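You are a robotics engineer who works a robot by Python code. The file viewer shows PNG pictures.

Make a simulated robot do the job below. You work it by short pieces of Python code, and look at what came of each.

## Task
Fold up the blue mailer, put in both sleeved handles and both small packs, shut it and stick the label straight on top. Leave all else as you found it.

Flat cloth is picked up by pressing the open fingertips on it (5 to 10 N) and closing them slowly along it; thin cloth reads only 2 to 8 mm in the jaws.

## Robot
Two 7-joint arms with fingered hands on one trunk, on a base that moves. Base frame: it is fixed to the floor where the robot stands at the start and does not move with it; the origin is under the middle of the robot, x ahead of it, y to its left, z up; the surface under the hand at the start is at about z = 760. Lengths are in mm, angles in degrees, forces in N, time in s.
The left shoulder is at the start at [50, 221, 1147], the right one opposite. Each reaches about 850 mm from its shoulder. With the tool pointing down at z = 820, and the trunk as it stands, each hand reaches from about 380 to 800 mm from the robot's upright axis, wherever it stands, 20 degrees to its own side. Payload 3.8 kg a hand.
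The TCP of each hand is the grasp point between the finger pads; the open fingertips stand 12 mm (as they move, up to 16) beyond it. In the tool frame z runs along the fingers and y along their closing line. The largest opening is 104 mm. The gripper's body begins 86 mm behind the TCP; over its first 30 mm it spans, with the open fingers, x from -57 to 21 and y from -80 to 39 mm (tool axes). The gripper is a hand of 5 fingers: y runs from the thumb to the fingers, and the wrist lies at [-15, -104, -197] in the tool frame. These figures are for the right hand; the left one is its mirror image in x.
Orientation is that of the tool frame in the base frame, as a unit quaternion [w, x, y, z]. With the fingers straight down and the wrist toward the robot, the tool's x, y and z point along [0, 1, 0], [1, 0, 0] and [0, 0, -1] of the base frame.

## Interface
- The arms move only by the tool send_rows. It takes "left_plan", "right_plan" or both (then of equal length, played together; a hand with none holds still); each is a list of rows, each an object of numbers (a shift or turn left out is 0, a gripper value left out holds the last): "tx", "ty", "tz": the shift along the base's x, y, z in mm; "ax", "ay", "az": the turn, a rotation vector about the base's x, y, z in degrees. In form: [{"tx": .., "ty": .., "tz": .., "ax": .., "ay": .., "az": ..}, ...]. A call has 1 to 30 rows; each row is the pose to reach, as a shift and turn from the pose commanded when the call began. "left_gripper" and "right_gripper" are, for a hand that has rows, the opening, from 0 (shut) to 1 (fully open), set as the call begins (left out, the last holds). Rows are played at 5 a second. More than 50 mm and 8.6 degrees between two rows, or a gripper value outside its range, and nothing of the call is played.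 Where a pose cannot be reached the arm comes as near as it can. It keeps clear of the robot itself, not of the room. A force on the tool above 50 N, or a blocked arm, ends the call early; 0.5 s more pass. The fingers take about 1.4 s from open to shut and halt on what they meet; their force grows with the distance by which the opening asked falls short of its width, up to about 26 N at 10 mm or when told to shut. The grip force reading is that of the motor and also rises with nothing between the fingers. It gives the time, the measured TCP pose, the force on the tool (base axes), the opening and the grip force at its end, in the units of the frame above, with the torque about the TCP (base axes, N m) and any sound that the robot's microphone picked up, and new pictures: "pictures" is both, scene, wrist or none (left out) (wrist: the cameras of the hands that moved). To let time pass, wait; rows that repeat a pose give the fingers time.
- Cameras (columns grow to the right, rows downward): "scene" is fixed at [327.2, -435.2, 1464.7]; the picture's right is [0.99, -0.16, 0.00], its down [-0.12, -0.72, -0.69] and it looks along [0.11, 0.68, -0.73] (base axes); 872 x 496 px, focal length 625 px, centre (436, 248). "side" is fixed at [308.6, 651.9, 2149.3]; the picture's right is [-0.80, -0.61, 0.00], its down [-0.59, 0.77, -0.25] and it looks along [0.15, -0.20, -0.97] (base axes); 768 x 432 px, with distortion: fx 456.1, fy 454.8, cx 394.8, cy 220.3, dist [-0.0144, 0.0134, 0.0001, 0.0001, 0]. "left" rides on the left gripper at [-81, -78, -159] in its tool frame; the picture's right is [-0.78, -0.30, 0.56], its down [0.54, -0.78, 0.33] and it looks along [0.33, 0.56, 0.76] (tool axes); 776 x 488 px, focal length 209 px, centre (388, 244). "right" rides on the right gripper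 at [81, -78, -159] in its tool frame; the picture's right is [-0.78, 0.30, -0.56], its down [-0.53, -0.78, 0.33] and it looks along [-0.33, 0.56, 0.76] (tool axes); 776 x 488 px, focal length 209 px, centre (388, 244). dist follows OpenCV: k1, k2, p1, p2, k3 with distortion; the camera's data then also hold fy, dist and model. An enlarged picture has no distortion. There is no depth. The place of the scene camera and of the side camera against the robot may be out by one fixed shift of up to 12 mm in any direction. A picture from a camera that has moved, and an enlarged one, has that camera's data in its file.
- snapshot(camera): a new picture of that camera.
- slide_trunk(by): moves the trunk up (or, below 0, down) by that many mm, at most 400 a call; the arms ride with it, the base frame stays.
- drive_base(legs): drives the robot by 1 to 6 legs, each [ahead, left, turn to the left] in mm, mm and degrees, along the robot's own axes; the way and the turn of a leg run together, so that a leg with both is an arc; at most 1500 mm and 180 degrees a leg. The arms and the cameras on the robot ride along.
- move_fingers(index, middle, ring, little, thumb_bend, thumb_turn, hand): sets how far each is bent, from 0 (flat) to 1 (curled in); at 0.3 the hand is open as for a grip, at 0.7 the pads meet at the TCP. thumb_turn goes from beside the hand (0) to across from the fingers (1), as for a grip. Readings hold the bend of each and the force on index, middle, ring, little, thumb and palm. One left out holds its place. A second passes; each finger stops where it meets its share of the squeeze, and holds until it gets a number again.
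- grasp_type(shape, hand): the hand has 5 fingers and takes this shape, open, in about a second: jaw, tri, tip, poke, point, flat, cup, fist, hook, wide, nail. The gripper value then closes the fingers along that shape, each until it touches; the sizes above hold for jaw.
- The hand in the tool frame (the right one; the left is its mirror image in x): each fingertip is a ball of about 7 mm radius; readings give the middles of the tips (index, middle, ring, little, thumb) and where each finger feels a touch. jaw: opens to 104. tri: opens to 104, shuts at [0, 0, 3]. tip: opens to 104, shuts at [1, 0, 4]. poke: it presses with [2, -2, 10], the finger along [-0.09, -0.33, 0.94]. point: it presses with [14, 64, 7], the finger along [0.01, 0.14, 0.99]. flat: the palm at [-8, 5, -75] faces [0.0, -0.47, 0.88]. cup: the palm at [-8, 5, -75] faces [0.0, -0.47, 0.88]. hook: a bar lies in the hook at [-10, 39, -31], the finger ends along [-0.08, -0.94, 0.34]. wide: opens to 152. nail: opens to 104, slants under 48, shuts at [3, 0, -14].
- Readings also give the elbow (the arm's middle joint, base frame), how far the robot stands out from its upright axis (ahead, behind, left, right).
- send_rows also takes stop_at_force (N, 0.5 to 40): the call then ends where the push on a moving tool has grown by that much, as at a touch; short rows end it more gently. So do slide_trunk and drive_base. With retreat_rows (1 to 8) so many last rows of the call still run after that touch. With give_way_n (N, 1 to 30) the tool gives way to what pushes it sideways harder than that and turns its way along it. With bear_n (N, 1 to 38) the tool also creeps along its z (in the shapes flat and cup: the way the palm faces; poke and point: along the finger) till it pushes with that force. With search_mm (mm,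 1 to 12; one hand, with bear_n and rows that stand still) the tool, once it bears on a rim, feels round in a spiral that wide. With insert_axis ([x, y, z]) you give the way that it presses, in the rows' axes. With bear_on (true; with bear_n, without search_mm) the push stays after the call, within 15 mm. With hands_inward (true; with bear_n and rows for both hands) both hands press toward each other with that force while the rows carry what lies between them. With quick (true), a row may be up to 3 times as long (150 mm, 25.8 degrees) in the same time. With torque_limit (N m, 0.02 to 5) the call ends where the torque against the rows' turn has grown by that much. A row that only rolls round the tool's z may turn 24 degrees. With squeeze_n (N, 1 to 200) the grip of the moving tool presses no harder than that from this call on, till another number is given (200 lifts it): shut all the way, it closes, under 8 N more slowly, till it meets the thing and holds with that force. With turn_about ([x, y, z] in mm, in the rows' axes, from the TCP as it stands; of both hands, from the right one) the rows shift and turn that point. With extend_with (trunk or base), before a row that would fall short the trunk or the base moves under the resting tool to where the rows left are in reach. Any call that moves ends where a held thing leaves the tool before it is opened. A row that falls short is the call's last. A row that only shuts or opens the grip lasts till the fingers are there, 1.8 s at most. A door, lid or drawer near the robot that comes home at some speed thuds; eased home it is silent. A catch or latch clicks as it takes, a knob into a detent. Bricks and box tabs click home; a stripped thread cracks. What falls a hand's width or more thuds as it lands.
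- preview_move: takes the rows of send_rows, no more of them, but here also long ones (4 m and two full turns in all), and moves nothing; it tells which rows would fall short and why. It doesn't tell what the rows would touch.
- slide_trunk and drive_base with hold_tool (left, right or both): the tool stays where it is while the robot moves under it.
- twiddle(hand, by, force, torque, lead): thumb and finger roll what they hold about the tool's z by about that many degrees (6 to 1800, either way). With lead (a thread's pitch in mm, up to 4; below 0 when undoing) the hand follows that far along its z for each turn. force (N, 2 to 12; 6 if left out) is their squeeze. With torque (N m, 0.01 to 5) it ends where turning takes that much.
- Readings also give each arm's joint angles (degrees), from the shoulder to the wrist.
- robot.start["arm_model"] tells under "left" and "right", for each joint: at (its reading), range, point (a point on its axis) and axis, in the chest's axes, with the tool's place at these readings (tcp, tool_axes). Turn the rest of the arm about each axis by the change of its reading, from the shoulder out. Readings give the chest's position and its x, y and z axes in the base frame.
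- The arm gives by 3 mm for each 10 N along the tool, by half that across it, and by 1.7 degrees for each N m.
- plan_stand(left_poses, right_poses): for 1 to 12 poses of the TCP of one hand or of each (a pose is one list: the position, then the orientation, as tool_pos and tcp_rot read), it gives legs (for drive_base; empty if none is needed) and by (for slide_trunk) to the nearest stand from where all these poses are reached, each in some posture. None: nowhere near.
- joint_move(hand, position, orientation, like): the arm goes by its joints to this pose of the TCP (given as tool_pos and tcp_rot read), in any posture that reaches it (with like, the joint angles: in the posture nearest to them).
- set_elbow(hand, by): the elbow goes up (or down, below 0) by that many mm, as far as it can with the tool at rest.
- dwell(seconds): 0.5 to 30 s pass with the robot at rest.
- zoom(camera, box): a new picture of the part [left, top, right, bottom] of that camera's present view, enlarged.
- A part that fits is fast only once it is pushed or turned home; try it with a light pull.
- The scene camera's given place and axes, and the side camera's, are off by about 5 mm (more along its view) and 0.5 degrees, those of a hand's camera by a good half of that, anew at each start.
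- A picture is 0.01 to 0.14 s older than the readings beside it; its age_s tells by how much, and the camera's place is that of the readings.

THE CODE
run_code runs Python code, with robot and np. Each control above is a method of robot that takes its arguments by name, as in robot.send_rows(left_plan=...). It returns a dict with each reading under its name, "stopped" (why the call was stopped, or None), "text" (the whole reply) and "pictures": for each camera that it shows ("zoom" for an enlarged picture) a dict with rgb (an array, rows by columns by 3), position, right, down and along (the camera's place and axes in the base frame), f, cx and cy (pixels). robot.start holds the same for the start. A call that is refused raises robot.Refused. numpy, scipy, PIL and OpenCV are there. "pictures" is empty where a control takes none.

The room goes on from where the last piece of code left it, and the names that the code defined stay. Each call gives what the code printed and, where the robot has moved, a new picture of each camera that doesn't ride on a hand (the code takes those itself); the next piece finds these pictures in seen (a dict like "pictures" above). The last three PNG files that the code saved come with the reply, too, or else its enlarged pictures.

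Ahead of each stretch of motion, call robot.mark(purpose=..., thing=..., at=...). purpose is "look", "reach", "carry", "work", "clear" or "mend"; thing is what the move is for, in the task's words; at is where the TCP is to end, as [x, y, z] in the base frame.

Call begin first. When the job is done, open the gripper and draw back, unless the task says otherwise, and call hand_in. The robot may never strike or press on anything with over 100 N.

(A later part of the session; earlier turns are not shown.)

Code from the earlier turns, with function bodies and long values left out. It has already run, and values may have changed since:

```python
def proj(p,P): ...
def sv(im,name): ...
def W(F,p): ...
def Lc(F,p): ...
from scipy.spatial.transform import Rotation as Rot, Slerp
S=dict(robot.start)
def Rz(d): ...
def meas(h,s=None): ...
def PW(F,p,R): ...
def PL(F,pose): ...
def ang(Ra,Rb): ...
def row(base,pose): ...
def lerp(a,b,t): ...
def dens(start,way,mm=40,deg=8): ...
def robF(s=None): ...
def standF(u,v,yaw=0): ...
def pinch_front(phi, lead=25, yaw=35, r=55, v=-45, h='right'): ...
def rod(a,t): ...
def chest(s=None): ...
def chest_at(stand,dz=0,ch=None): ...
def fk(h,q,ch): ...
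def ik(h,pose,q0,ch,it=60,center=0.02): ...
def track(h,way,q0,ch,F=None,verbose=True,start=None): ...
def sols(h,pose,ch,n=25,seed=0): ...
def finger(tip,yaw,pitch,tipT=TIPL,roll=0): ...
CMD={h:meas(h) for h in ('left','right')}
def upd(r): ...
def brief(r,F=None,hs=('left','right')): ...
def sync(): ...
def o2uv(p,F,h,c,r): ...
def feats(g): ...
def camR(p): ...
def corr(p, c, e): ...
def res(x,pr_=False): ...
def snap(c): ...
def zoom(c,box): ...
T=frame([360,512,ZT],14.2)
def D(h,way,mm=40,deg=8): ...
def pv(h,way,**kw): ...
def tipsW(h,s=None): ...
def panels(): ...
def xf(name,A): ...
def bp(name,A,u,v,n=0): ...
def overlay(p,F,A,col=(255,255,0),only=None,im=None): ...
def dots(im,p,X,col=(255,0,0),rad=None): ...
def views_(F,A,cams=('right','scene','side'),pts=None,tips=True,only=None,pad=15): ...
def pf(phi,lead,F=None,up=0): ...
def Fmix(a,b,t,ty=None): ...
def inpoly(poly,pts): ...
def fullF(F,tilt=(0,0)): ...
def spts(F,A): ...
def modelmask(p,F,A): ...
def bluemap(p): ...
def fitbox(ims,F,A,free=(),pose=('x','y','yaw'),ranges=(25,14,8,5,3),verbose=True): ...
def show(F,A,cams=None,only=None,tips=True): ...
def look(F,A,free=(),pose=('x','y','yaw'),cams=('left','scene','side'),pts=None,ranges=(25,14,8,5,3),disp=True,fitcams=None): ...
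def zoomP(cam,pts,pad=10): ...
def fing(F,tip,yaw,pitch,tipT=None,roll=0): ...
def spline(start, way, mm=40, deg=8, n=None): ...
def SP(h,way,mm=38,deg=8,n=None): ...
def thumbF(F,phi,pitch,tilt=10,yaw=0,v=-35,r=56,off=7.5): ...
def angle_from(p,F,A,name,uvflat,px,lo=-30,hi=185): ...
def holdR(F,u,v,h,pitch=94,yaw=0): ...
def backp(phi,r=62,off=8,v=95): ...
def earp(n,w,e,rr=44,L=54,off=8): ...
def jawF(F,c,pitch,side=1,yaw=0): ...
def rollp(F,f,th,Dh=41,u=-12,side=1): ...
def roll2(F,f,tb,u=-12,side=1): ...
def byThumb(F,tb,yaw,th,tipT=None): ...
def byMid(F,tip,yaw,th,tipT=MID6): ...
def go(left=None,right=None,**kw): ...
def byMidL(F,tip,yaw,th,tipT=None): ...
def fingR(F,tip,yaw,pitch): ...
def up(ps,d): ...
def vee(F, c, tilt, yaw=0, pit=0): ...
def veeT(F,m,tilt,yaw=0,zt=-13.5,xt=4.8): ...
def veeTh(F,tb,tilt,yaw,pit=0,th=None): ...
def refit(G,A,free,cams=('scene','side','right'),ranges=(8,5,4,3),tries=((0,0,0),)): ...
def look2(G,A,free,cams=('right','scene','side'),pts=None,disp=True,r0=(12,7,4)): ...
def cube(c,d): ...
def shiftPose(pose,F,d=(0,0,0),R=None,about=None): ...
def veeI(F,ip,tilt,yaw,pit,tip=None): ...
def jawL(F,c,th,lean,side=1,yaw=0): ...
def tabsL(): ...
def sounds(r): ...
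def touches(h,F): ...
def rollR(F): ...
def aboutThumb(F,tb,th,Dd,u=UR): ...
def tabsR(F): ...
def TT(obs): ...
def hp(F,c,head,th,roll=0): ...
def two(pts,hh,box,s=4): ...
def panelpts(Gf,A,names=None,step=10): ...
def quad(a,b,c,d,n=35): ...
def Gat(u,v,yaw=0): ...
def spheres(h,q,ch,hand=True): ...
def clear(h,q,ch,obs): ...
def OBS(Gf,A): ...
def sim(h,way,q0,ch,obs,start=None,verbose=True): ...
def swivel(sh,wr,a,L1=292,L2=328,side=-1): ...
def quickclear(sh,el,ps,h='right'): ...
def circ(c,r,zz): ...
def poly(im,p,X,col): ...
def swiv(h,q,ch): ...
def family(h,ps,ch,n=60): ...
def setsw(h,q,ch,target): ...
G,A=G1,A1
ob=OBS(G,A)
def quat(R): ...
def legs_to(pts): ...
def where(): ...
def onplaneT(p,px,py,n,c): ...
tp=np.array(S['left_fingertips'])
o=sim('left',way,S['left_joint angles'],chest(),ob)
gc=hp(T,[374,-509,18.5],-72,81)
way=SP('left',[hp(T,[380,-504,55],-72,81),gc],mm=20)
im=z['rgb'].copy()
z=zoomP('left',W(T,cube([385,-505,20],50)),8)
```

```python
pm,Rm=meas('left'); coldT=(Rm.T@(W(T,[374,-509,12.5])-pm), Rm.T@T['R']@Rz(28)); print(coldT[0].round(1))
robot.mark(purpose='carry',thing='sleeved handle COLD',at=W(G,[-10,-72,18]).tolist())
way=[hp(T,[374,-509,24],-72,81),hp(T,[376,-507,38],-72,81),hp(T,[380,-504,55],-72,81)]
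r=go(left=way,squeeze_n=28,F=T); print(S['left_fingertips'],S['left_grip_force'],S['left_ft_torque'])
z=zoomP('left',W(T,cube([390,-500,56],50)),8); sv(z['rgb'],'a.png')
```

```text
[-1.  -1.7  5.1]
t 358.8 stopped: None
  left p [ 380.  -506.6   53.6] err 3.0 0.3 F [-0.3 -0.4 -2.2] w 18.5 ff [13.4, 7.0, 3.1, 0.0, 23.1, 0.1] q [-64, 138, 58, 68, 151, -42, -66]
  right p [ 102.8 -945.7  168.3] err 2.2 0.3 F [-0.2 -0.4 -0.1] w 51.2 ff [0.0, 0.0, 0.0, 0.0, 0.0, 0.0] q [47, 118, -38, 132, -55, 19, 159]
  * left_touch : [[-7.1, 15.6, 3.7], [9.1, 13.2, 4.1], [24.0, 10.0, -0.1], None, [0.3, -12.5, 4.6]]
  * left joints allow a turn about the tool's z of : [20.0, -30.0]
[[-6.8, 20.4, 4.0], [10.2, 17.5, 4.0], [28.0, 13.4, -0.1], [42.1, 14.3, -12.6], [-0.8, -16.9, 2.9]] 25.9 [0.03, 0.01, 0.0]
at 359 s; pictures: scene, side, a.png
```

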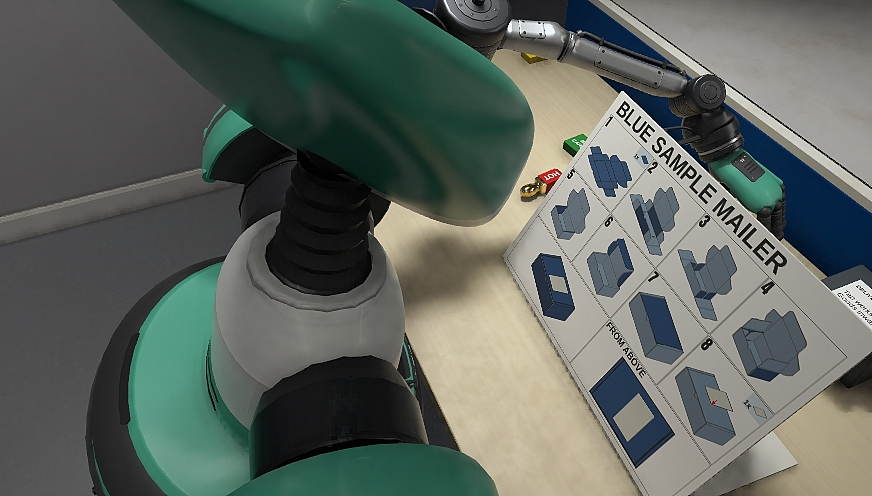

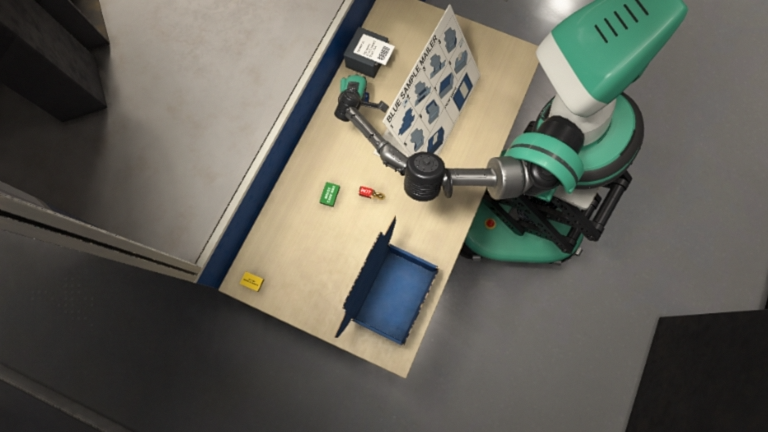

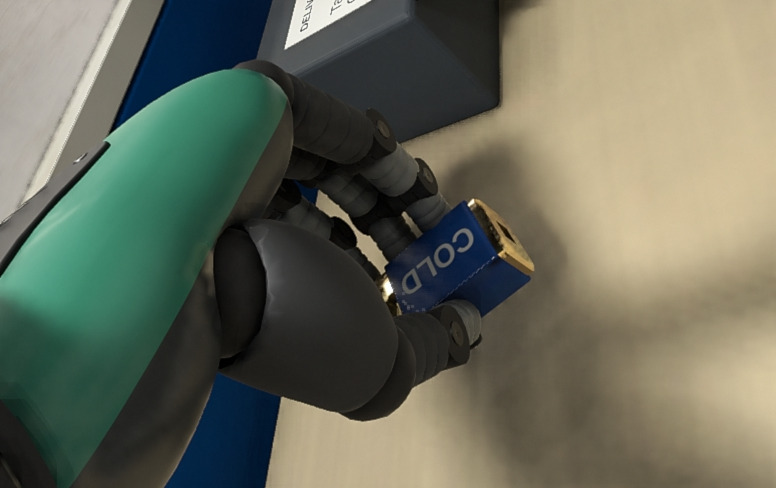

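```python
way=SP('left',[hp(T,[402,-472,102],-66,81),hp(T,[420,-405,195],-45,85),hp(T,[368,-285,250],-15,82),hp(T,[222,-257,252],-8,80)],mm=40)
o=sim('left',way[::3]+[way[-1]],S['left_joint angles'],chest(),ob)
r=go(left=way,F=T); where(); print(S['left_fingertips'])
pm,Rm=meas('left'); z=zoomP('left',cube(pm,50),8); sv(z['rgb'],'a.png')
```

```text
[-64 136  64  67 144 -46 -59] err 0/0 elb [  65 -224  328] {'stand': (33, 'fa'), 'part': (60, 'hb')}
[-49 131  60  69 130 -49 -31] err 0/0 elb [  38 -199  375] {'stand': (33, 'cam'), 'part': (38, 'hb')}
[-30 118  49  81 111 -50  -3] err 0/0 elb [ -24 -145  393] {'part': (46, 'hb')}
[ -6  96  39 107  86 -63  22] err 0/0 elb [-100  -90  334] {}
[  1  73  49 125  74 -84  24] err 0/0 elb [-135  -85  229] {}
t 361.7 stopped: None
  left p [ 224.6 -257.2  252.6] err 2.6 0.7 F [ 0.2  0.3 -2.2] w 18.5 ff [13.2, 7.6, 3.4, 0.1, 23.9, 0.0] q [19, 66, 35, 125, 68, -92, 21]
  right p [ 102.2 -945.6  168.9] err 1.5 0.3 F [ 0.8 -0.1  0.2] w 51.2 ff [0.1, 0.0, 0.0, 0.1, 0.1, 0.0] q [47, 118, -38, 132, -55, 19, 159]
  * left_touch : [[-7.0, 14.8, 2.8], [9.9, 12.6, 3.9], [24.3, 9.8, -0.1], None, [0.3, -13.6, 2.9]]
  * left joints allow a turn about the tool's z of : [60.0, -160.0]
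base T [-307.9 -574.2] -9.9 elbows [([-111, -103, 195], 50), ([-361, -1054, 410], 113)]
[[-7.4, 18.6, 4.1], [10.2, 17.5, 4.0], [29.1, 14.8, 0.0], [42.1, 14.3, -12.6], [-0.8, -16.9, 2.9]]
at 362 s; pictures: scene, side, a.png
```

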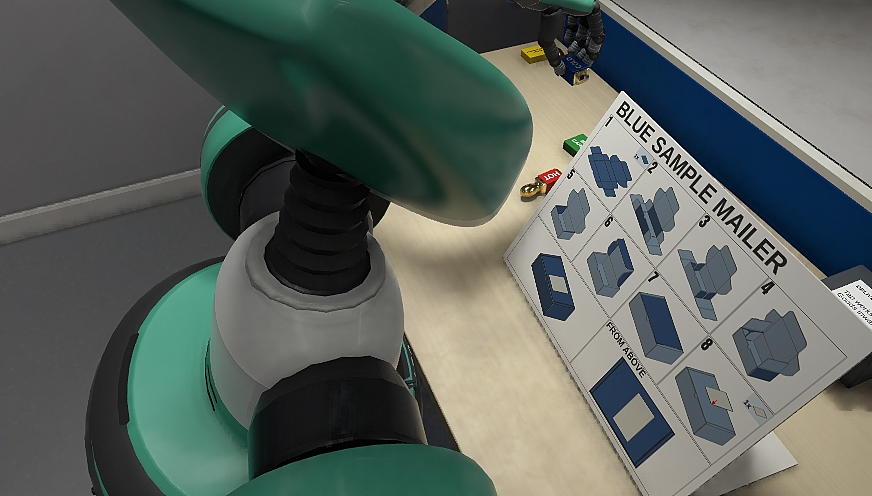

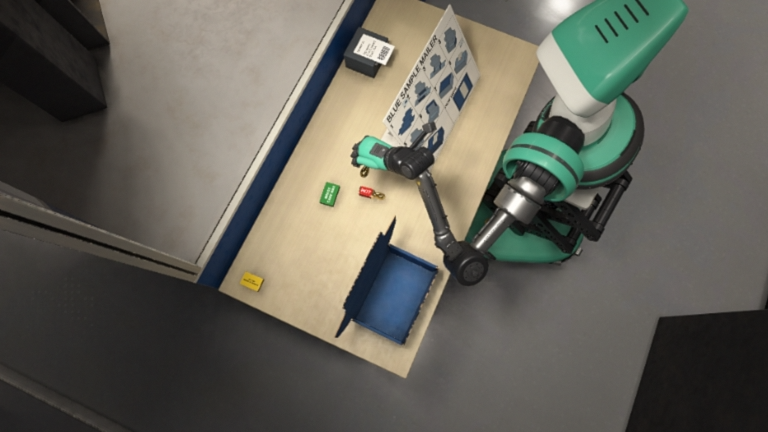

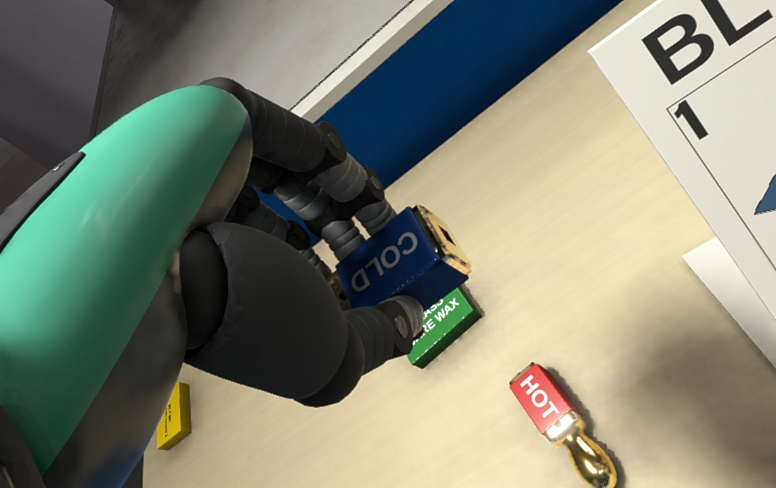

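```python
r=upd(robot.drive_base(legs=legs_to([(-510,-535,-9.9),(-520,-110,-9.9),(-362,8,-2)]))); sync(); brief(r,T); where()
pm,Rm=meas('left'); z=zoomP('left',cube(pm,50),8); sv(z['rgb'],'a.png')
```

```text
t 367.8 stopped: None
  left p [112.2 422.  250.2] err 0.0 0.0 F [-0.1 -0.6 -2.7] w 18.0 ff [13.1, 7.5, 5.1, 0.1, 25.1, 0.0] q [19, 67, 35, 124, 69, -92, 21]
  right p [  92.6 -277.8  167.5] err 0.0 0.0 F [-0.3 -0.  -0.3] w 51.2 ff [0.0, 0.0, 0.0, 0.0, 0.1, 0.0] q [47, 118, -38, 132, -55, 19, 159]
  * left_touch : [[-8.0, 15.3, 2.6], [11.1, 11.8, 4.0], [24.2, 10.4, 0.0], None, [0.6, -12.7, 3.6]]
base T [-366.9   35.1] -1.4 elbows [([-242, 523, 199], 51), ([-349, -454, 409], 113)]
at 368 s; pictures: scene, side, a.png
```

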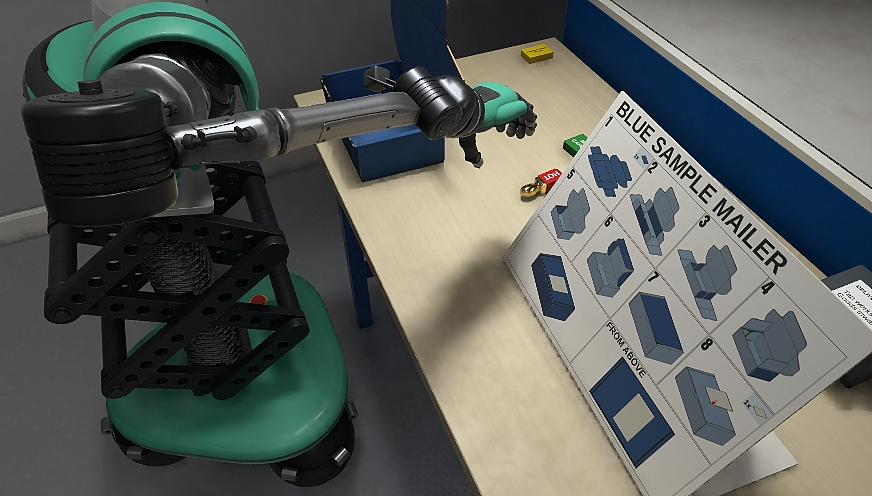

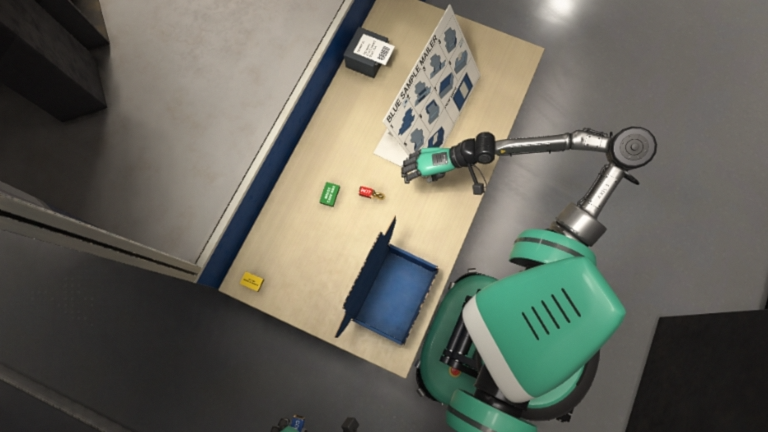

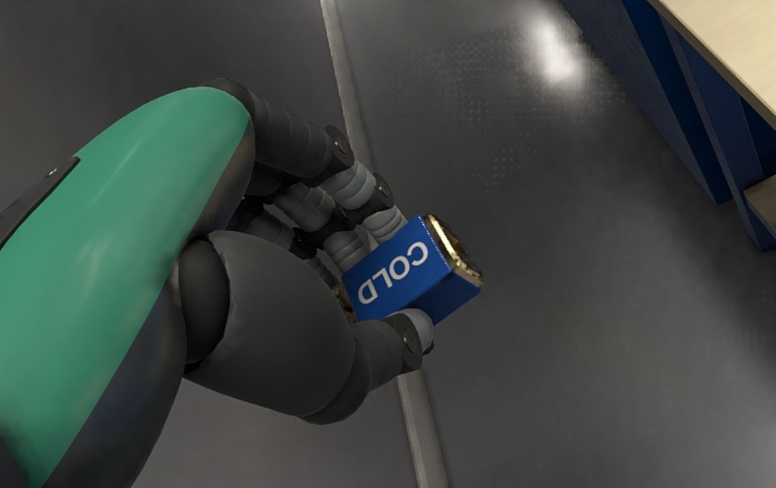

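```python
from scipy.optimize import least_squares
def fitrigid(p,X,uv,c0,R0_,wpos=0.3):
    def f(x):
        R=Rot.from_rotvec(x[3:]).as_matrix()@R0_
        return np.r_[(proj(p,c0+x[:3]+X@R.T)[0]-uv).ravel(),x[:3]*wpos,x[3:]*2]
    s=least_squares(f,np.zeros(6)); return c0+s.x[:3],Rot.from_rotvec(s.x[3:]).as_matrix()@R0_,np.abs(s.fun[:-6]).max()
pm,Rm=meas('left')
X=np.array([[-18,-12.5,12.5],[-18,12.5,12.5],[18,-12.5,12.5],[-18,12.5,-12.5]]); uv=np.array([[421,216],[455,272],[341,276],[481,290]],float)
c,Rh,e=fitrigid(z,X,uv,pm+Rm@coldT[0],Rm@coldT[1],wpos=1.0); print(e,Rm.T@(c-pm))
coldT2=(Rm.T@(c-pm),Rm.T@Rh); print(np.degrees(Rot.from_matrix(coldT[1].T@coldT2[1]).as_rotvec()).round(1))
HP=np.array([[a,b,c_] for a in (-22,25) for b in (-12,12) for c_ in (-12,12)]+[[50,0,-10],[60,0,-5],[64,0,0]],float)
def held(ps,itT,P=HP,F=None): return Lc(F or G,ps[0]+(itT[0]+P@itT[1].T)@ps[1].T)
for roll in (0,8,15):
    ps=hp(G,[-10,-72,25],-98,80,roll); print(roll,held(ps,coldT2).round().astype(int).tolist())
```

```text
1.166564208409568 [-1.15914391 -1.61372521  6.23104274]
[-9.2 -4.6 -0.6]
0 [[-32, -86, 7], [-34, -82, 31], [-32, -62, 3], [-34, -58, 27], [15, -85, 11], [13, -80, 34], [15, -61, 7], [13, -57, 30], [40, -72, 13], [49, -70, 18], [53, -69, 23]]
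8 [[-29, -86, 5], [-34, -82, 28], [-29, -63, 0], [-34, -58, 23], [17, -85, 15], [12, -80, 38], [17, -61, 10], [12, -57, 33], [41, -72, 19], [50, -71, 26], [52, -69, 32]]
15 [[-27, -87, 3], [-35, -82, 25], [-26, -63, -2], [-34, -58, 20], [18, -85, 18], [10, -80, 40], [19, -61, 13], [11, -56, 35], [41, -72, 26], [49, -70, 34], [51, -69, 39]]
at 368 s; pictures: none, as the robot has not moved
```

```python
ch=chest()
wL=[hp(T,[45,320,205],-35,82),hp(G,[-18,110,150],-78,83),hp(G,[-12,-50,118],-96,83),hp(G,[-10,-67,70],-98,83),hp(G,[-10,-67,20],-98,83)]
o=sim('left',wL,S['left_joint angles'],ch,ob); print([swiv('left',x,ch) for x in o])
wR=[hp(T,[175,-250,150],-15,85),hp(T,[232,-235,110],-60,92),hp(T,[236,-228,70],-84,92),hp(T,[236,-227,14],-84,92)]
o=sim('right',wR,S['right_joint angles'],ch,ob); print([swiv('right',x,ch) for x in o])
pv('left',SP('left',wL)); pv('right',SP('right',wR))
```

```text
[  2  62  45 136  92 -85  -1] err 0/0 elb [-279  520  174] {}
[-11 110  30 135 133 -42 -41] err 0/0 elb [-202  519  386] {'box': (49, 'hb')}
[-50 141  65 120 130 -35 -39] err 0/0 elb [-52 410 386] {'box': (32, 'wr')}
[-58 145  65 117 125 -32 -40] err 0/0 elb [-31 391 357] {'box': (26, 'wr')}
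[-64 145  62 116 119 -28 -42] err 8/8 elb [-26 391 331] {'box': (14, 'hb'), 'table': (63, 'hb')}
[54, 107, 111, 109, 108]
[-10 130  22 122  71 -49  82] err 0/0 elb [-194 -410  461] {'box': (54, 'cam'), 'stand': (56, 'hb')}
[-43 144  50  94  81 -81 112] err 0/0 elb [ -78 -350  411] {'box': (48, 'cam'), 'stand': (54, 'hb')}
[-64 145  70  84  74 -99 129] err 7/7 elb [ -46 -341  335] {'box': (67, 'wr')}
[-64 145  62  86  75 -90 133] err 21/21 elb [ -46 -343  331] {'box': (49, 'fa'), 'table': (56, 'hb')}
[126, 122, 106, 112]
every row is in reach
right hand would fall short: row 16 (row 16: joint 1, 2 at its end (1 is at the shoulder); short by 29.0 mm and 0.0 degrees; another posture of the arm reaches the last pose; with extend_with the robot looks for a place from which the rows are in reach)
at 368 s; pictures: scene, side
```

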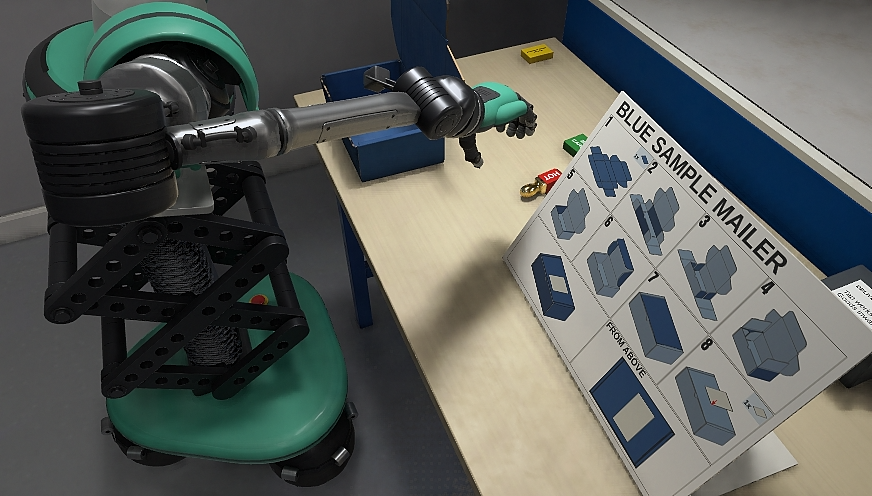

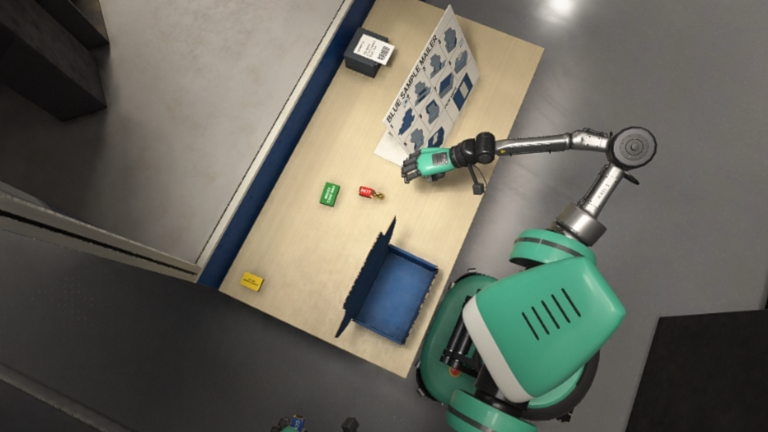

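```python
def jpath(h,q1,ch=None,n=10,obs=None,verbose=True):
    ch=ch or chest(); q0=np.array(S[h+'_joint angles']); out=[]
    for t in np.linspace(0,1,n+1)[1:]:
        q=q0+(np.array(q1)-q0)*t; p,R,P,X=fk(h,q,ch); cl=clear(h,q,ch,obs or ob); m=np.array([1 if h=='right' else -1,1,1])
        tips=p+(np.array([[6,30,4],[-43,30,-10],[0,-30,3],[-64,0,5]])*m)@R.T
        dt=min((obs or ob)[k].query(tips)[0].min() for k in ('box','stand'))
        if verbose: print(' ',Lc(T,p).round().astype(int),'z',(T['R'].T@R[:,2]).round(2),'elb',Lc(T,P[3]).round().astype(int),'tips %d'%dt,{k:v for k,v in cl.items() if v[0]<60})
def solve(h,ps,q0,sw,ch=None):
    ch=ch or chest(); q=ik(h,ps,q0,ch,center=0.05)[0]; return setsw(h,q,ch,sw)
psL=hp(G,[-25,-20,150],-92,83); qL1=solve('left',psL,[118,58,-120,122,116,-35,-44],85); print(qL1.round()); jpath('left',qL1)
o=sim('left',wL[2:],qL1,ch,ob); print([swiv('left',x,ch) for x in o])
psR=hp(T,[225,-240,110],-60,90); qR1=solve('right',psR,[100,30,-99,85,60,-100,130],100); print(qR1.round()); jpath('right',qR1)
o=sim('right',wR[2:],qR1,ch,ob); print([swiv('right',x,ch) for x in o])
```

```text
[103.  51. -81. 127. 108. -55. -21.]
  [125 369 239] z [ 0.17 -0.06 -0.98] elb [-224  521  191] tips 159 {}
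  [132 314 231] z [ 0.16 -0.11 -0.98] elb [-203  514  188] tips 102 {}
  [132 258 226] z [ 0.15 -0.15 -0.98] elb [-182  507  189] tips 53 {}
  [124 204 223] z [ 0.14 -0.18 -0.97] elb [-160  500  194] tips 26 {'box': (53, 'hb')}
  [110 153 218] z [ 0.12 -0.21 -0.97] elb [-140  492  202] tips 6 {'box': (0, 'hb')}
  [ 91 109 212] z [ 0.09 -0.22 -0.97] elb [-121  484  214] tips 19 {'box': (-23, 'hb')}
  [ 68  72 202] z [ 0.07 -0.22 -0.97] elb [-103  476  230] tips 3 {'box': (-3, 'hb')}
  [ 45  44 188] z [ 0.04 -0.2  -0.98] elb [-89 468 248] tips 8 {'box': (18, 'hb')}
  [ 23  25 171] z [ 0.01 -0.17 -0.99] elb [-77 460 270] tips 27 {'box': (37, 'hb')}
  [  4  16 150] z [-0.01 -0.12 -0.99] elb [-69 453 293] tips 44 {'box': (51, 'wr')}
[ 96  43 -80 120 104 -56 -25] err 0/0 elb [-45 422 265] {'box': (32, 'wr')}
[ 89  39 -81 117  98 -54 -28] err 0/0 elb [-40 405 233] {'box': (26, 'wr')}
[ 82  38 -82 115  92 -52 -31] err 0/0 elb [-48 403 202] {'box': (8, 'hb'), 'table': (60, 'hb')}
[83, 80, 77]
[ 116.   45. -103.   97.   63.  -97.  108.]
  [ 140 -272  211] z [ 0.46  0.35 -0.81] elb [-340 -469  375] tips 36 {}
  [ 184 -285  245] z [ 0.62  0.45 -0.64] elb [-323 -478  341] tips 16 {'stand': (51, 'hb')}
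  [ 222 -307  262] z [ 0.74  0.45 -0.51] elb [-299 -483  313] tips 9 {'stand': (26, 'hb')}
  [ 256 -325  256] z [ 0.8   0.4  -0.45] elb [-269 -482  291] tips 39 {'stand': (-3, 'hb')}
  [ 283 -332  231] z [ 0.81  0.34 -0.48] elb [-235 -477  277] tips 71 {'stand': (-31, 'hb')}
  [ 300 -323  196] z [ 0.76  0.29 -0.58] elb [-199 -467  272] tips 96 {'stand': (-31, 'hb')}
  [ 303 -302  158] z [ 0.65  0.25 -0.72] elb [-163 -452  276] tips 109 {'stand': (-3, 'hb')}
  [ 290 -277  128] z [ 0.47  0.19 -0.86] elb [-129 -433  288] tips 103 {'stand': (28, 'hb')}
  [ 263 -255  110] z [ 0.25  0.11 -0.96] elb [-100 -410  308] tips 96 {'stand': (50, 'hb')}
  [ 225 -240  110] z [ 0. -0. -1.] elb [ -77 -384  334] tips 81 {}
[ 111   34 -103   81   69 -103  127] err 0/0 elb [ -42 -338  317] {'box': (61, 'wr'), 'stand': (68, 'hb')}
[ 106   33 -105   80   66  -99  130] err 0/0 elb [ -38 -333  292] {'box': (46, 'fa'), 'table': (52, 'hb')}
[101, 101]
at 368 s; pictures: none, as the robot has not moved
```

```python
def jclear(h,q1,ch=None,n=8):
    ch=ch or chest(); q0=np.array(S[h+'_joint angles']); w=999
    for t in np.linspace(0,1,n+1)[1:]:
        q=q0+(np.array(q1)-q0)*t; p,R,P,X=fk(h,q,ch); cl=clear(h,q,ch,ob); m=np.array([1 if h=='right' else -1,1,1])
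        tips=p+(np.array([[6,30,4],[-43,30,-10],[0,-30,3],[-64,0,5]])*m)@R.T
        w=min(w,min(ob[k].query(tips)[0].min()-8 for k in ('box','stand')),min(v[0] for v in cl.values()))
    return round(w)
for c,hd,th in [([10,230,150],-60,83),([-10,200,150],-75,83),([-30,150,145],-85,83),([-40,100,145],-90,83),([10,260,130],-70,83)]:
    for sw in (65,85):
        q=solve('left',hp(T,c,hd,th),[100,58,-90,122,100,-45,-20],sw); print('L',c,hd,sw,q.round().astype(int),jclear('left',q))
for c,hd,th in [([150,-240,120],0,85),([170,-240,110],-20,88),([190,-235,100],10,85),([200,-225,100],-20,90),([160,-230,100],-40,90),([210,-220,90],0,88)]:
    for sw in (70,90):
        q=solve('right',hp(T,c,hd,th),[100,50,-99,100,50,-70,100],sw); print('R',c,hd,sw,q.round().astype(int),jclear('right',q))
```

```text
L [10, 230, 150] -60 65 [ 168  108 -140  141  102  -68  -17] 55
L [10, 230, 150] -60 85 [114 101 -90 141 111 -55 -22] 32
L [-10, 200, 150] -75 65 [106  95 -83 141 119 -57 -34] 19
L [-10, 200, 150] -75 85 [106  95 -83 141 119 -57 -34] 19
L [-30, 150, 145] -85 65 [ 34  67  -8 142 105 -75 -25] 26
L [-30, 150, 145] -85 85 [ 80  85 -58 142 117 -58 -32] 14
L [-40, 100, 145] -90 65 [ 55  61 -31 142 101 -73 -19] 6
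L [-40, 100, 145] -90 85 [ 97  74 -75 142 112 -56 -25] 4
L [10, 260, 130] -70 65 [ 168  111 -142  135  108  -74  -36] 65
L [10, 260, 130] -70 85 [117 102 -98 135 119 -60 -42] 50
R [150, -240, 120] 0 70 [ 50  69 -28 127  52 -77  45] 5
R [150, -240, 120] 0 90 [105  79 -88 127  59 -64  54] -1
R [170, -240, 110] -20 70 [ 66  61 -46 122  44 -91  64] 2
R [170, -240, 110] -20 90 [106  69 -90 122  54 -79  75] 1
R [190, -235, 100] 10 70 [ 57  66 -37 117  57 -68  31] 1
R [190, -235, 100] 10 90 [103  74 -89 117  64 -55  40] 0
R [200, -225, 100] -20 70 [ 75  56 -55 113  45 -90  64] -12
R [200, -225, 100] -20 90 [105  61 -91 113  55 -78  74] -13
R [160, -230, 100] -40 70 [  74   55  -55  119   41 -106   85] -4
R [160, -230, 100] -40 90 [107  61 -92 119  54 -94  96] -4
R [210, -220, 90] 0 70 [ 68  59 -49 112  50 -75  43] -5
R [210, -220, 90] 0 90 [103  65 -90 112  59 -63  53] -9
at 368 s; pictures: none, as the robot has not moved
```

```python
q0=S['left_joint angles']
for nm,w in [('a',[hp(T,[70,330,150],-10,75),hp(T,[20,200,125],-30,75),hp(G,[-12,30,118],-65,80),hp(G,[-12,-55,105],-96,83),hp(G,[-10,-67,20],-98,83)]),
             ('b',[hp(T,[60,300,170],-25,80),hp(T,[15,180,125],-45,80),hp(G,[-12,20,115],-75,83),hp(G,[-12,-55,105],-96,83),hp(G,[-10,-67,20],-98,83)]),
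             ('c',[hp(T,[60,300,170],-50,85),hp(T,[10,180,125],-75,85),hp(G,[-12,20,115],-90,83),hp(G,[-12,-55,105],-96,83),hp(G,[-10,-67,20],-98,83)])]:
    print(nm); o=sim('left',w,q0,ch,ob)
for sw in (95,85,75):
    q=setsw('right',S['right_joint angles'],ch,sw); print('R sw',sw,q.round(),Lc(T,fk('right',q,ch)[2][3]).round())
    o=sim('right',wR,q,ch,ob); print([swiv('right',x,ch) for x in o])
```

```text
a
[ 14  33  31 142  52 -96   5] err 21/21 elb [-255  422   57] {}
[  26    8   14  142   44 -113  -12] err 73/73 elb [-196  296   17] {'box': (12, 'hb')}
[ 42  42 -26 140  68 -80  -1] err 0/58 elb [-150  434  105] {'box': (12, 'hb')}
[ 64  30 -49 120  83 -79 -23] err 0/0 elb [-66 373 137] {'box': (32, 'wr')}
[ 60  32 -59 115  80 -70 -32] err 0/0 elb [-82 378 120] {'box': (8, 'hb'), 'table': (60, 'hb')}
b
[  0  59  38 142  76 -80  10] err 1/1 elb [-288  511  157] {}
[  26   14    9  142   55 -113  -12] err 42/42 elb [-193  327   25] {'box': (25, 'hb')}
[ 47  37 -29 134  73 -85  -9] err 0/28 elb [-127  412  103] {'box': (31, 'hb')}
[ 62  29 -48 120  82 -81 -23] err 0/0 elb [-68 368 130] {'box': (32, 'wr')}
[ 59  31 -58 115  79 -71 -32] err 0/0 elb [-85 376 116] {'box': (8, 'hb'), 'table': (60, 'hb')}
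c
[  3  69  33 129  99 -78 -16] err 0/0 elb [-268  531  203] {}
[  3 100  13 138 120 -46 -34] err 0/0 elb [-234  537  346] {'box': (44, 'hb')}
[-41 128  55 127 132 -35 -43] err 0/0 elb [-103  464  391] {'box': (39, 'hb')}
[-51 142  64 120 129 -33 -39] err 0/0 elb [-47 404 383] {'box': (32, 'wr')}
[-64 145  62 116 119 -28 -42] err 8/8 elb [-26 391 331] {'box': (14, 'hb'), 'table': (63, 'hb')}
R sw 95 [ 65. 111. -51. 132. -71.  28. 170.] [-353. -470.  362.]
[-10 130  22 122  71 -49  82] err 0/0 elb [-194 -410  461] {'box': (54, 'cam'), 'stand': (56, 'hb')}
[-43 144  50  94  81 -81 112] err 0/0 elb [ -78 -350  411] {'box': (48, 'cam'), 'stand': (54, 'hb')}
[-64 145  70  84  74 -99 129] err 7/7 elb [ -46 -341  335] {'box': (67, 'wr')}
[-64 145  62  86  75 -90 133] err 21/21 elb [ -46 -343  331] {'box': (49, 'fa'), 'table': (56, 'hb')}
[126, 122, 106, 112]
R sw 85 [ 65. 111. -51. 132. -71.  28. 170.] [-353. -470.  362.]
[-10 130  22 122  71 -49  82] err 0/0 elb [-194 -410  461] {'box': (54, 'cam'), 'stand': (56, 'hb')}
[-43 144  50  94  81 -81 112] err 0/0 elb [ -78 -350  411] {'box': (48, 'cam'), 'stand': (54, 'hb')}
[-64 145  70  84  74 -99 129] err 7/7 elb [ -46 -341  335] {'box': (67, 'wr')}
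[-64 145  62  86  75 -90 133] err 21/21 elb [ -46 -343  331] {'box': (49, 'fa'), 'table': (56, 'hb')}
[126, 122, 106, 112]
R sw 75 [ 65. 111. -51. 132. -71.  28. 170.] [-353. -470.  362.]
[-10 130  22 122  71 -49  82] err 0/0 elb [-194 -410  461] {'box': (54, 'cam'), 'stand': (56, 'hb')}
[-43 144  50  94  81 -81 112] err 0/0 elb [ -78 -350  411] {'box': (48, 'cam'), 'stand': (54, 'hb')}
[-64 145  70  84  74 -99 129] err 7/7 elb [ -46 -341  335] {'box': (67, 'wr')}
[-64 145  62  86  75 -90 133] err 21/21 elb [ -46 -343  331] {'box': (49, 'fa'), 'table': (56, 'hb')}
[126, 122, 106, 112]
at 368 s; pictures: none, as the robot has not moved
```

```python
res=[]
for u in (60,100,140):
  for v in (-200,-240,-280):
    for h_ in (80,130):
      for hd in (-30,10):
        ps=hp(T,[u,v,h_],hd,85); q=solve('right',ps,[100,70,-85,125,55,-65,55],80)
        if q[1]>84 or np.linalg.norm(fk('right',q,ch)[0]-ps[0])>2: continue
        res.append((jclear('right',q,n=10),u,v,h_,hd,q.round().astype(int).tolist()))
for x in sorted(res,reverse=True)[:10]: print(x)
print('left')
for nm,w in [('d',[hp(T,[60,300,165],-35,82),hp(T,[20,180,122],-60,83),hp(G,[-10,20,112],-85,83),hp(G,[-11,-55,100],-96,83),hp(G,[-10,-67,20],-98,83)]),
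             ('e',[hp(T,[75,310,150],-40,85),hp(T,[25,190,115],-65,85),hp(G,[-10,20,110],-88,83),hp(G,[-11,-55,100],-96,83),hp(G,[-10,-67,20],-98,83)])]:
    print(nm); o=sim('left',w,q0,ch,ob)
```

```text
(37, 100, -240, 80, 10, [11, 80, 1, 135, 56, -61, 39])
(35, 100, -200, 130, 10, [60, 80, -40, 137, 61, -69, 46])
(34, 100, -200, 80, 10, [46, 79, -35, 137, 51, -64, 47])
(31, 140, -200, 80, 10, [66, 74, -54, 129, 53, -63, 45])
(31, 100, -240, 130, 10, [21, 82, 1, 136, 65, -66, 37])
(27, 100, -200, 130, -30, [88, 64, -68, 137, 47, -104, 90])
(26, 100, -200, 80, -30, [81, 65, -71, 137, 39, -100, 93])
(18, 100, -240, 80, -30, [70, 72, -59, 137, 39, -94, 87])
(17, 140, -240, 80, 10, [49, 78, -36, 127, 57, -60, 38])
(16, 140, -200, 130, 10, [78, 75, -57, 129, 61, -68, 44])
left
d
[  1  61  37 137  84 -79  -1] err 0/0 elb [-282  516  166] {}
[ 16  77   3 142  92 -60  -8] err 4/4 elb [-243  536  229] {'box': (40, 'hb')}
[ 59  46 -41 129  87 -75 -19] err 0/0 elb [-111  445  154] {'box': (40, 'hb')}
[ 67  33 -53 120  85 -76 -24] err 0/0 elb [-63 383 150] {'box': (31, 'wr')}
[ 62  33 -61 115  81 -67 -32] err 0/0 elb [-77 383 130] {'box': (8, 'hb'), 'table': (60, 'hb')}
e
[  2  66  32 131  88 -76  -8] err 0/0 elb [-273  525  188] {}
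[ 26  86  -8 139 101 -54 -17] err 0/0 elb [-241  542  277] {'box': (31, 'hb')}
[ 58  45 -41 128  88 -77 -22] err 0/0 elb [-109  441  152] {'box': (38, 'hb')}
[ 67  32 -53 120  85 -76 -24] err 0/0 elb [-63 383 149] {'box': (31, 'wr')}
[ 62  33 -61 115  81 -68 -32] err 0/0 elb [-78 383 129] {'box': (8, 'hb'), 'table': (60, 'hb')}
at 368 s; pictures: none, as the robot has not moved
```

```python
w=[hp(T,[60,300,168],-35,82),hp(T,[20,180,124],-60,83),hp(G,[-10,20,112],-85,83),hp(G,[-11,-54,92],-96,83),hp(G,[-11,-64,48],-98,83)]
way=SP('left',w,mm=40); pv('left',way)
r=go(left=way,F=G); where()
pm,Rm=meas('left'); z=zoomP('left',cube(pm,80),8); sv(z['rgb'],'a.png')
z2=zoomP('scene',W(G,cube([0,0,50],130)),8); sv(z2['rgb'],'b.png')
```

```text
every row is in reach
t 371.6 stopped: None
  left p [ -9.4 -67.6  48.5] err 4.0 0.1 F [-0.1  0.  -2.6] w 18.5 ff [12.6, 7.7, 4.4, 0.0, 24.5, 0.1] q [53, 25, -47, 116, 75, -82, -32]
  right p [  76.2 -310.9  167.4] err 2.0 0.2 F [ 0.3 -0.1  0.8] w 51.2 ff [0.0, 0.1, 0.0, 0.0, 0.1, 0.0] q [47, 118, -38, 132, -55, 19, 159]
  * left_touch : [[-5.9, 14.8, 3.1], [10.5, 12.1, 4.2], [25.2, 9.3, 0.2], None, [1.3, -13.2, 3.0]]
  * left joints allow a turn about the tool's z of : [160.0, -100.0]
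base T [-367.2   34.8] -1.4 elbows [([-96, 347, 90], 43), ([-347, -455, 409], 113)]
at 372 s; pictures: scene, side, a.png, b.png
```

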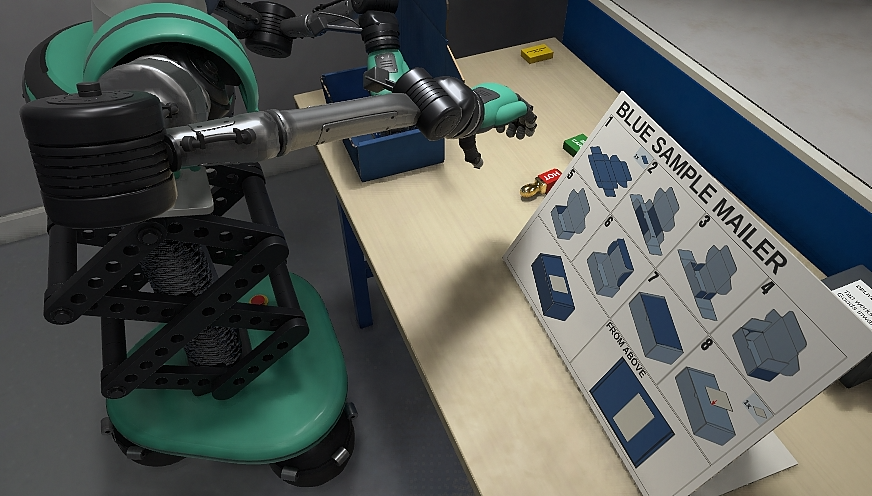

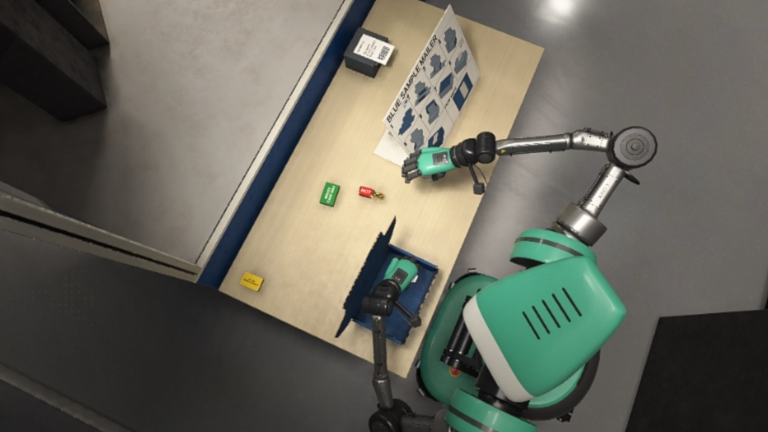

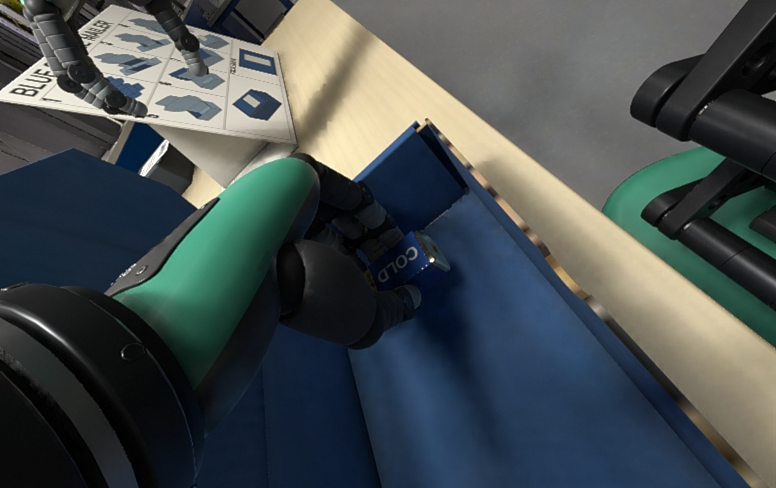

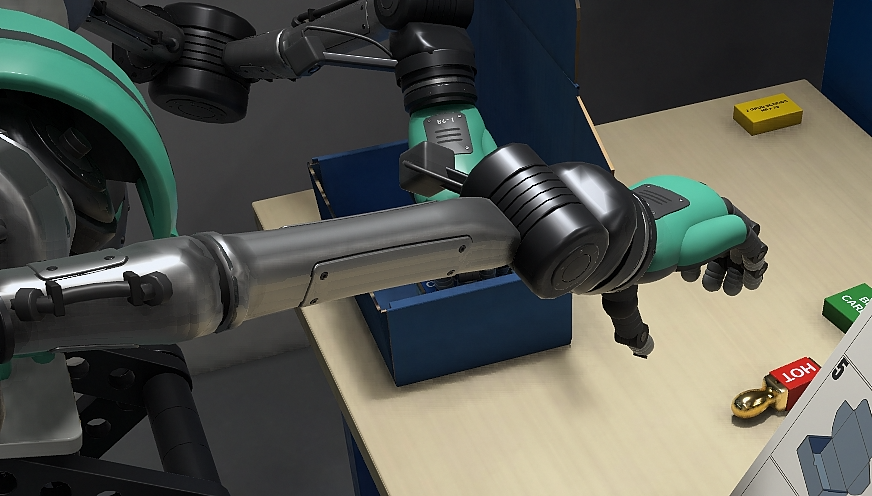

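```python
way=D('left',[hp(G,[-11,-65,15],-98,83)],mm=5)
r=go(left=way,stop_at_force=3,F=G); where()
pm,Rm=meas('left'); z=zoomP('left',cube(pm,50),8); sv(z['rgb'],'a.png'); print(Lc(G,tipsW('left')).round())
```

```text
t 373.7 stopped: stopped in row 7 (left hand): the force on the tool changed by as much as was asked; the commanded pose now lies on the row's line, as far along as the tool got
  left p [-10.8 -64.   22.5] err 0.0 0.0 F [-0.5  0.1 -1.4] w 18.5 ff [12.8, 8.0, 4.1, 0.1, 24.6, 0.1] q [50, 26, -48, 116, 73, -79, -34]
  right p [  75.9 -310.9  167.5] err 2.1 0.2 F [-0.2  0.4  0.1] w 51.2 ff [0.0, 0.1, 0.0, 0.0, 0.0, 0.0] q [47, 118, -38, 132, -55, 19, 159]
  * left_touch : [[-6.2, 14.1, 3.4], [9.8, 13.6, 4.2], [25.5, 10.8, 0.0], None, [1.1, -13.3, 3.2]]
  * left joints allow a turn about the tool's z of : [160.0, -110.0]
  * stopped in row 7 (left hand) : the force on the tool changed by as much as was asked; the commanded pose now lies on the row's line, as far along as the tool got
base T [-367.2   34.8] -1.4 elbows [([-107, 353, 81], 43), ([-347, -455, 409], 113)]
[[-19. -82.  22.]
 [ -2. -83.  20.]
 [ 13. -82.  24.]
 [ 29. -82.  37.]
 [ -8. -46.  18.]]
at 374 s; pictures: scene, side, a.png
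```

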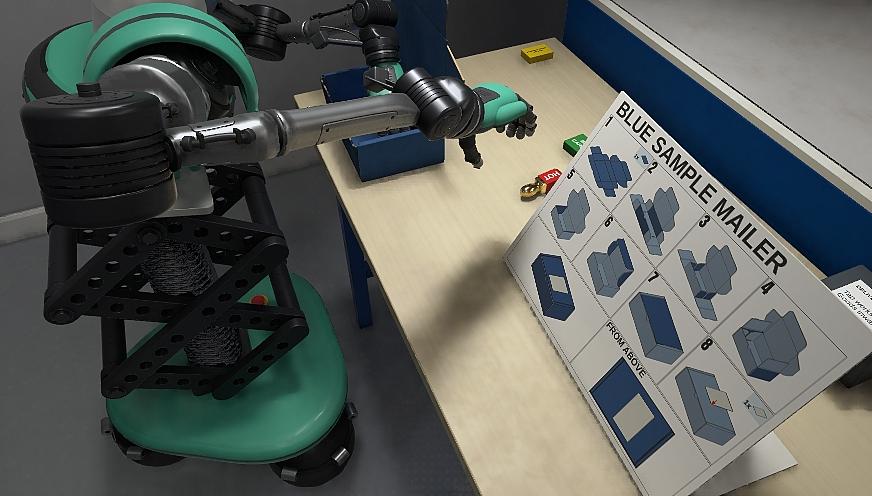

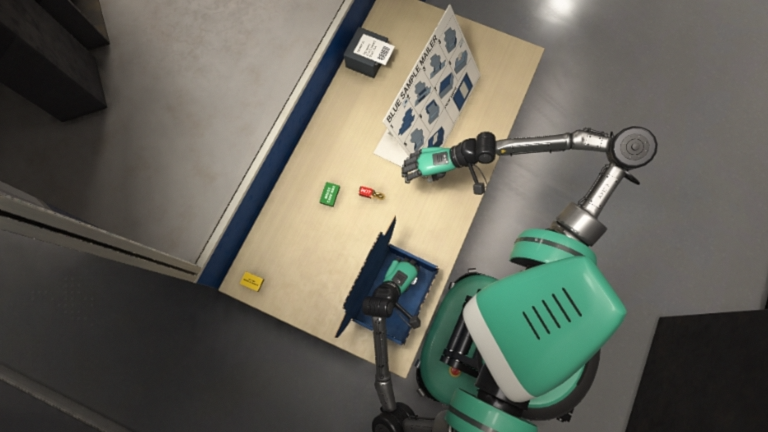

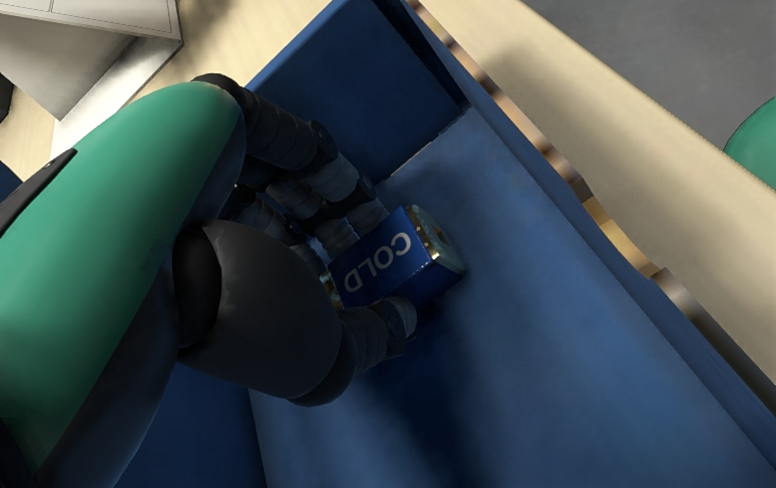

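```python
c0=CMD['left']; robot.mark(purpose='clear',thing='sleeved handle COLD',at=W(G,[-12,40,122]).tolist())
way=[c0]*3+SP('left',[hp(G,[-11,-60,65],-98,83),hp(G,[-11,-35,108],-95,83),hp(G,[-10,40,122],-85,83)],mm=32)
r=go(left=way,left_gripper=0.42,F=G); where()
ch=chest()
z=zoomP('left',W(G,cube([0,-60,20],70)),8); sv(z['rgb'],'a.png')
z2=zoomP('side',W(G,cube([0,0,50],130)),8); sv(z2['rgb'],'b.png')
wY=[hp(T,[35,220,135],-65,84),hp(T,[130,340,150],-35,85),hp(T,[290,310,135],-20,86),hp(T,[425,190,75],-8,86),hp(T,[443,165,12],-5,86)]
for chx in (ch,chest_at(standF(-345,10,-3))):
    o=sim('left',wY,S['left_joint angles'],chx,ob); print([swiv('left',x,chx) for x in o])
pv('left',SP('left',wY))
```

```text
t 377.8 stopped: None
  left p [ -9.1  39.1 116.1] err 6.0 0.4 F [-0.7 -0.3  0.4] w 43.5 ff [0.1, 0.1, 0.1, 0.0, 0.1, 0.1] q [49, 40, -29, 130, 85, -85, -22]
  right p [  75.9 -310.9  167.6] err 0.1 0.0 F [ 0.2 -0.1  0. ] w 51.2 ff [0.0, 0.1, 0.1, 0.1, 0.1, 0.0] q [47, 118, -38, 132, -55, 19, 159]
  * left joints allow a turn about the tool's z of : [170.0, -40.0]
base T [-367.2   34.8] -1.4 elbows [([-126, 427, 118], 48), ([-347, -454, 412], 113)]
[ 12  73  14 135 100 -70 -22] err 0/0 elb [-249  530  212] {'box': (35, 'hb')}
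[  8  77  20 119  91 -67  -8] err 0/0 elb [-252  536  236] {'box': (31, 'hb')}
[-33 127  37  90 111 -33   6] err 0/0 elb [-118  468  404] {}
[-64 145  64  69  80 -35  39] err 54/54 elb [-26 389 332] {}
[-64 145  57  74  68 -28  58] err 101/101 elb [-26 391 328] {}
[70, 72, 119, 111, 117]
[ -4  62  34 139 100 -80 -25] err 0/0 elb [-255  488  168] {'box': (19, 'hb')}
[ -6  68  40 121  90 -75 -13] err 0/0 elb [-249  501  200] {'box': (31, 'hb')}
[-25 119  29  96 108 -34   5] err 0/0 elb [-121  463  399] {}
[-64 145  64  65  86 -38  33] err 10/10 elb [  6 355 332] {'part': (44, 'hb')}
[-64 145  55  71  73 -29  53] err 57/57 elb [  6 356 328] {'table': (67, 'hb'), 'part': (51, 'hb')}
[61, 64, 116, 112, 119]
every row is in reach
at 378 s; pictures: scene, side, a.png, b.png
```

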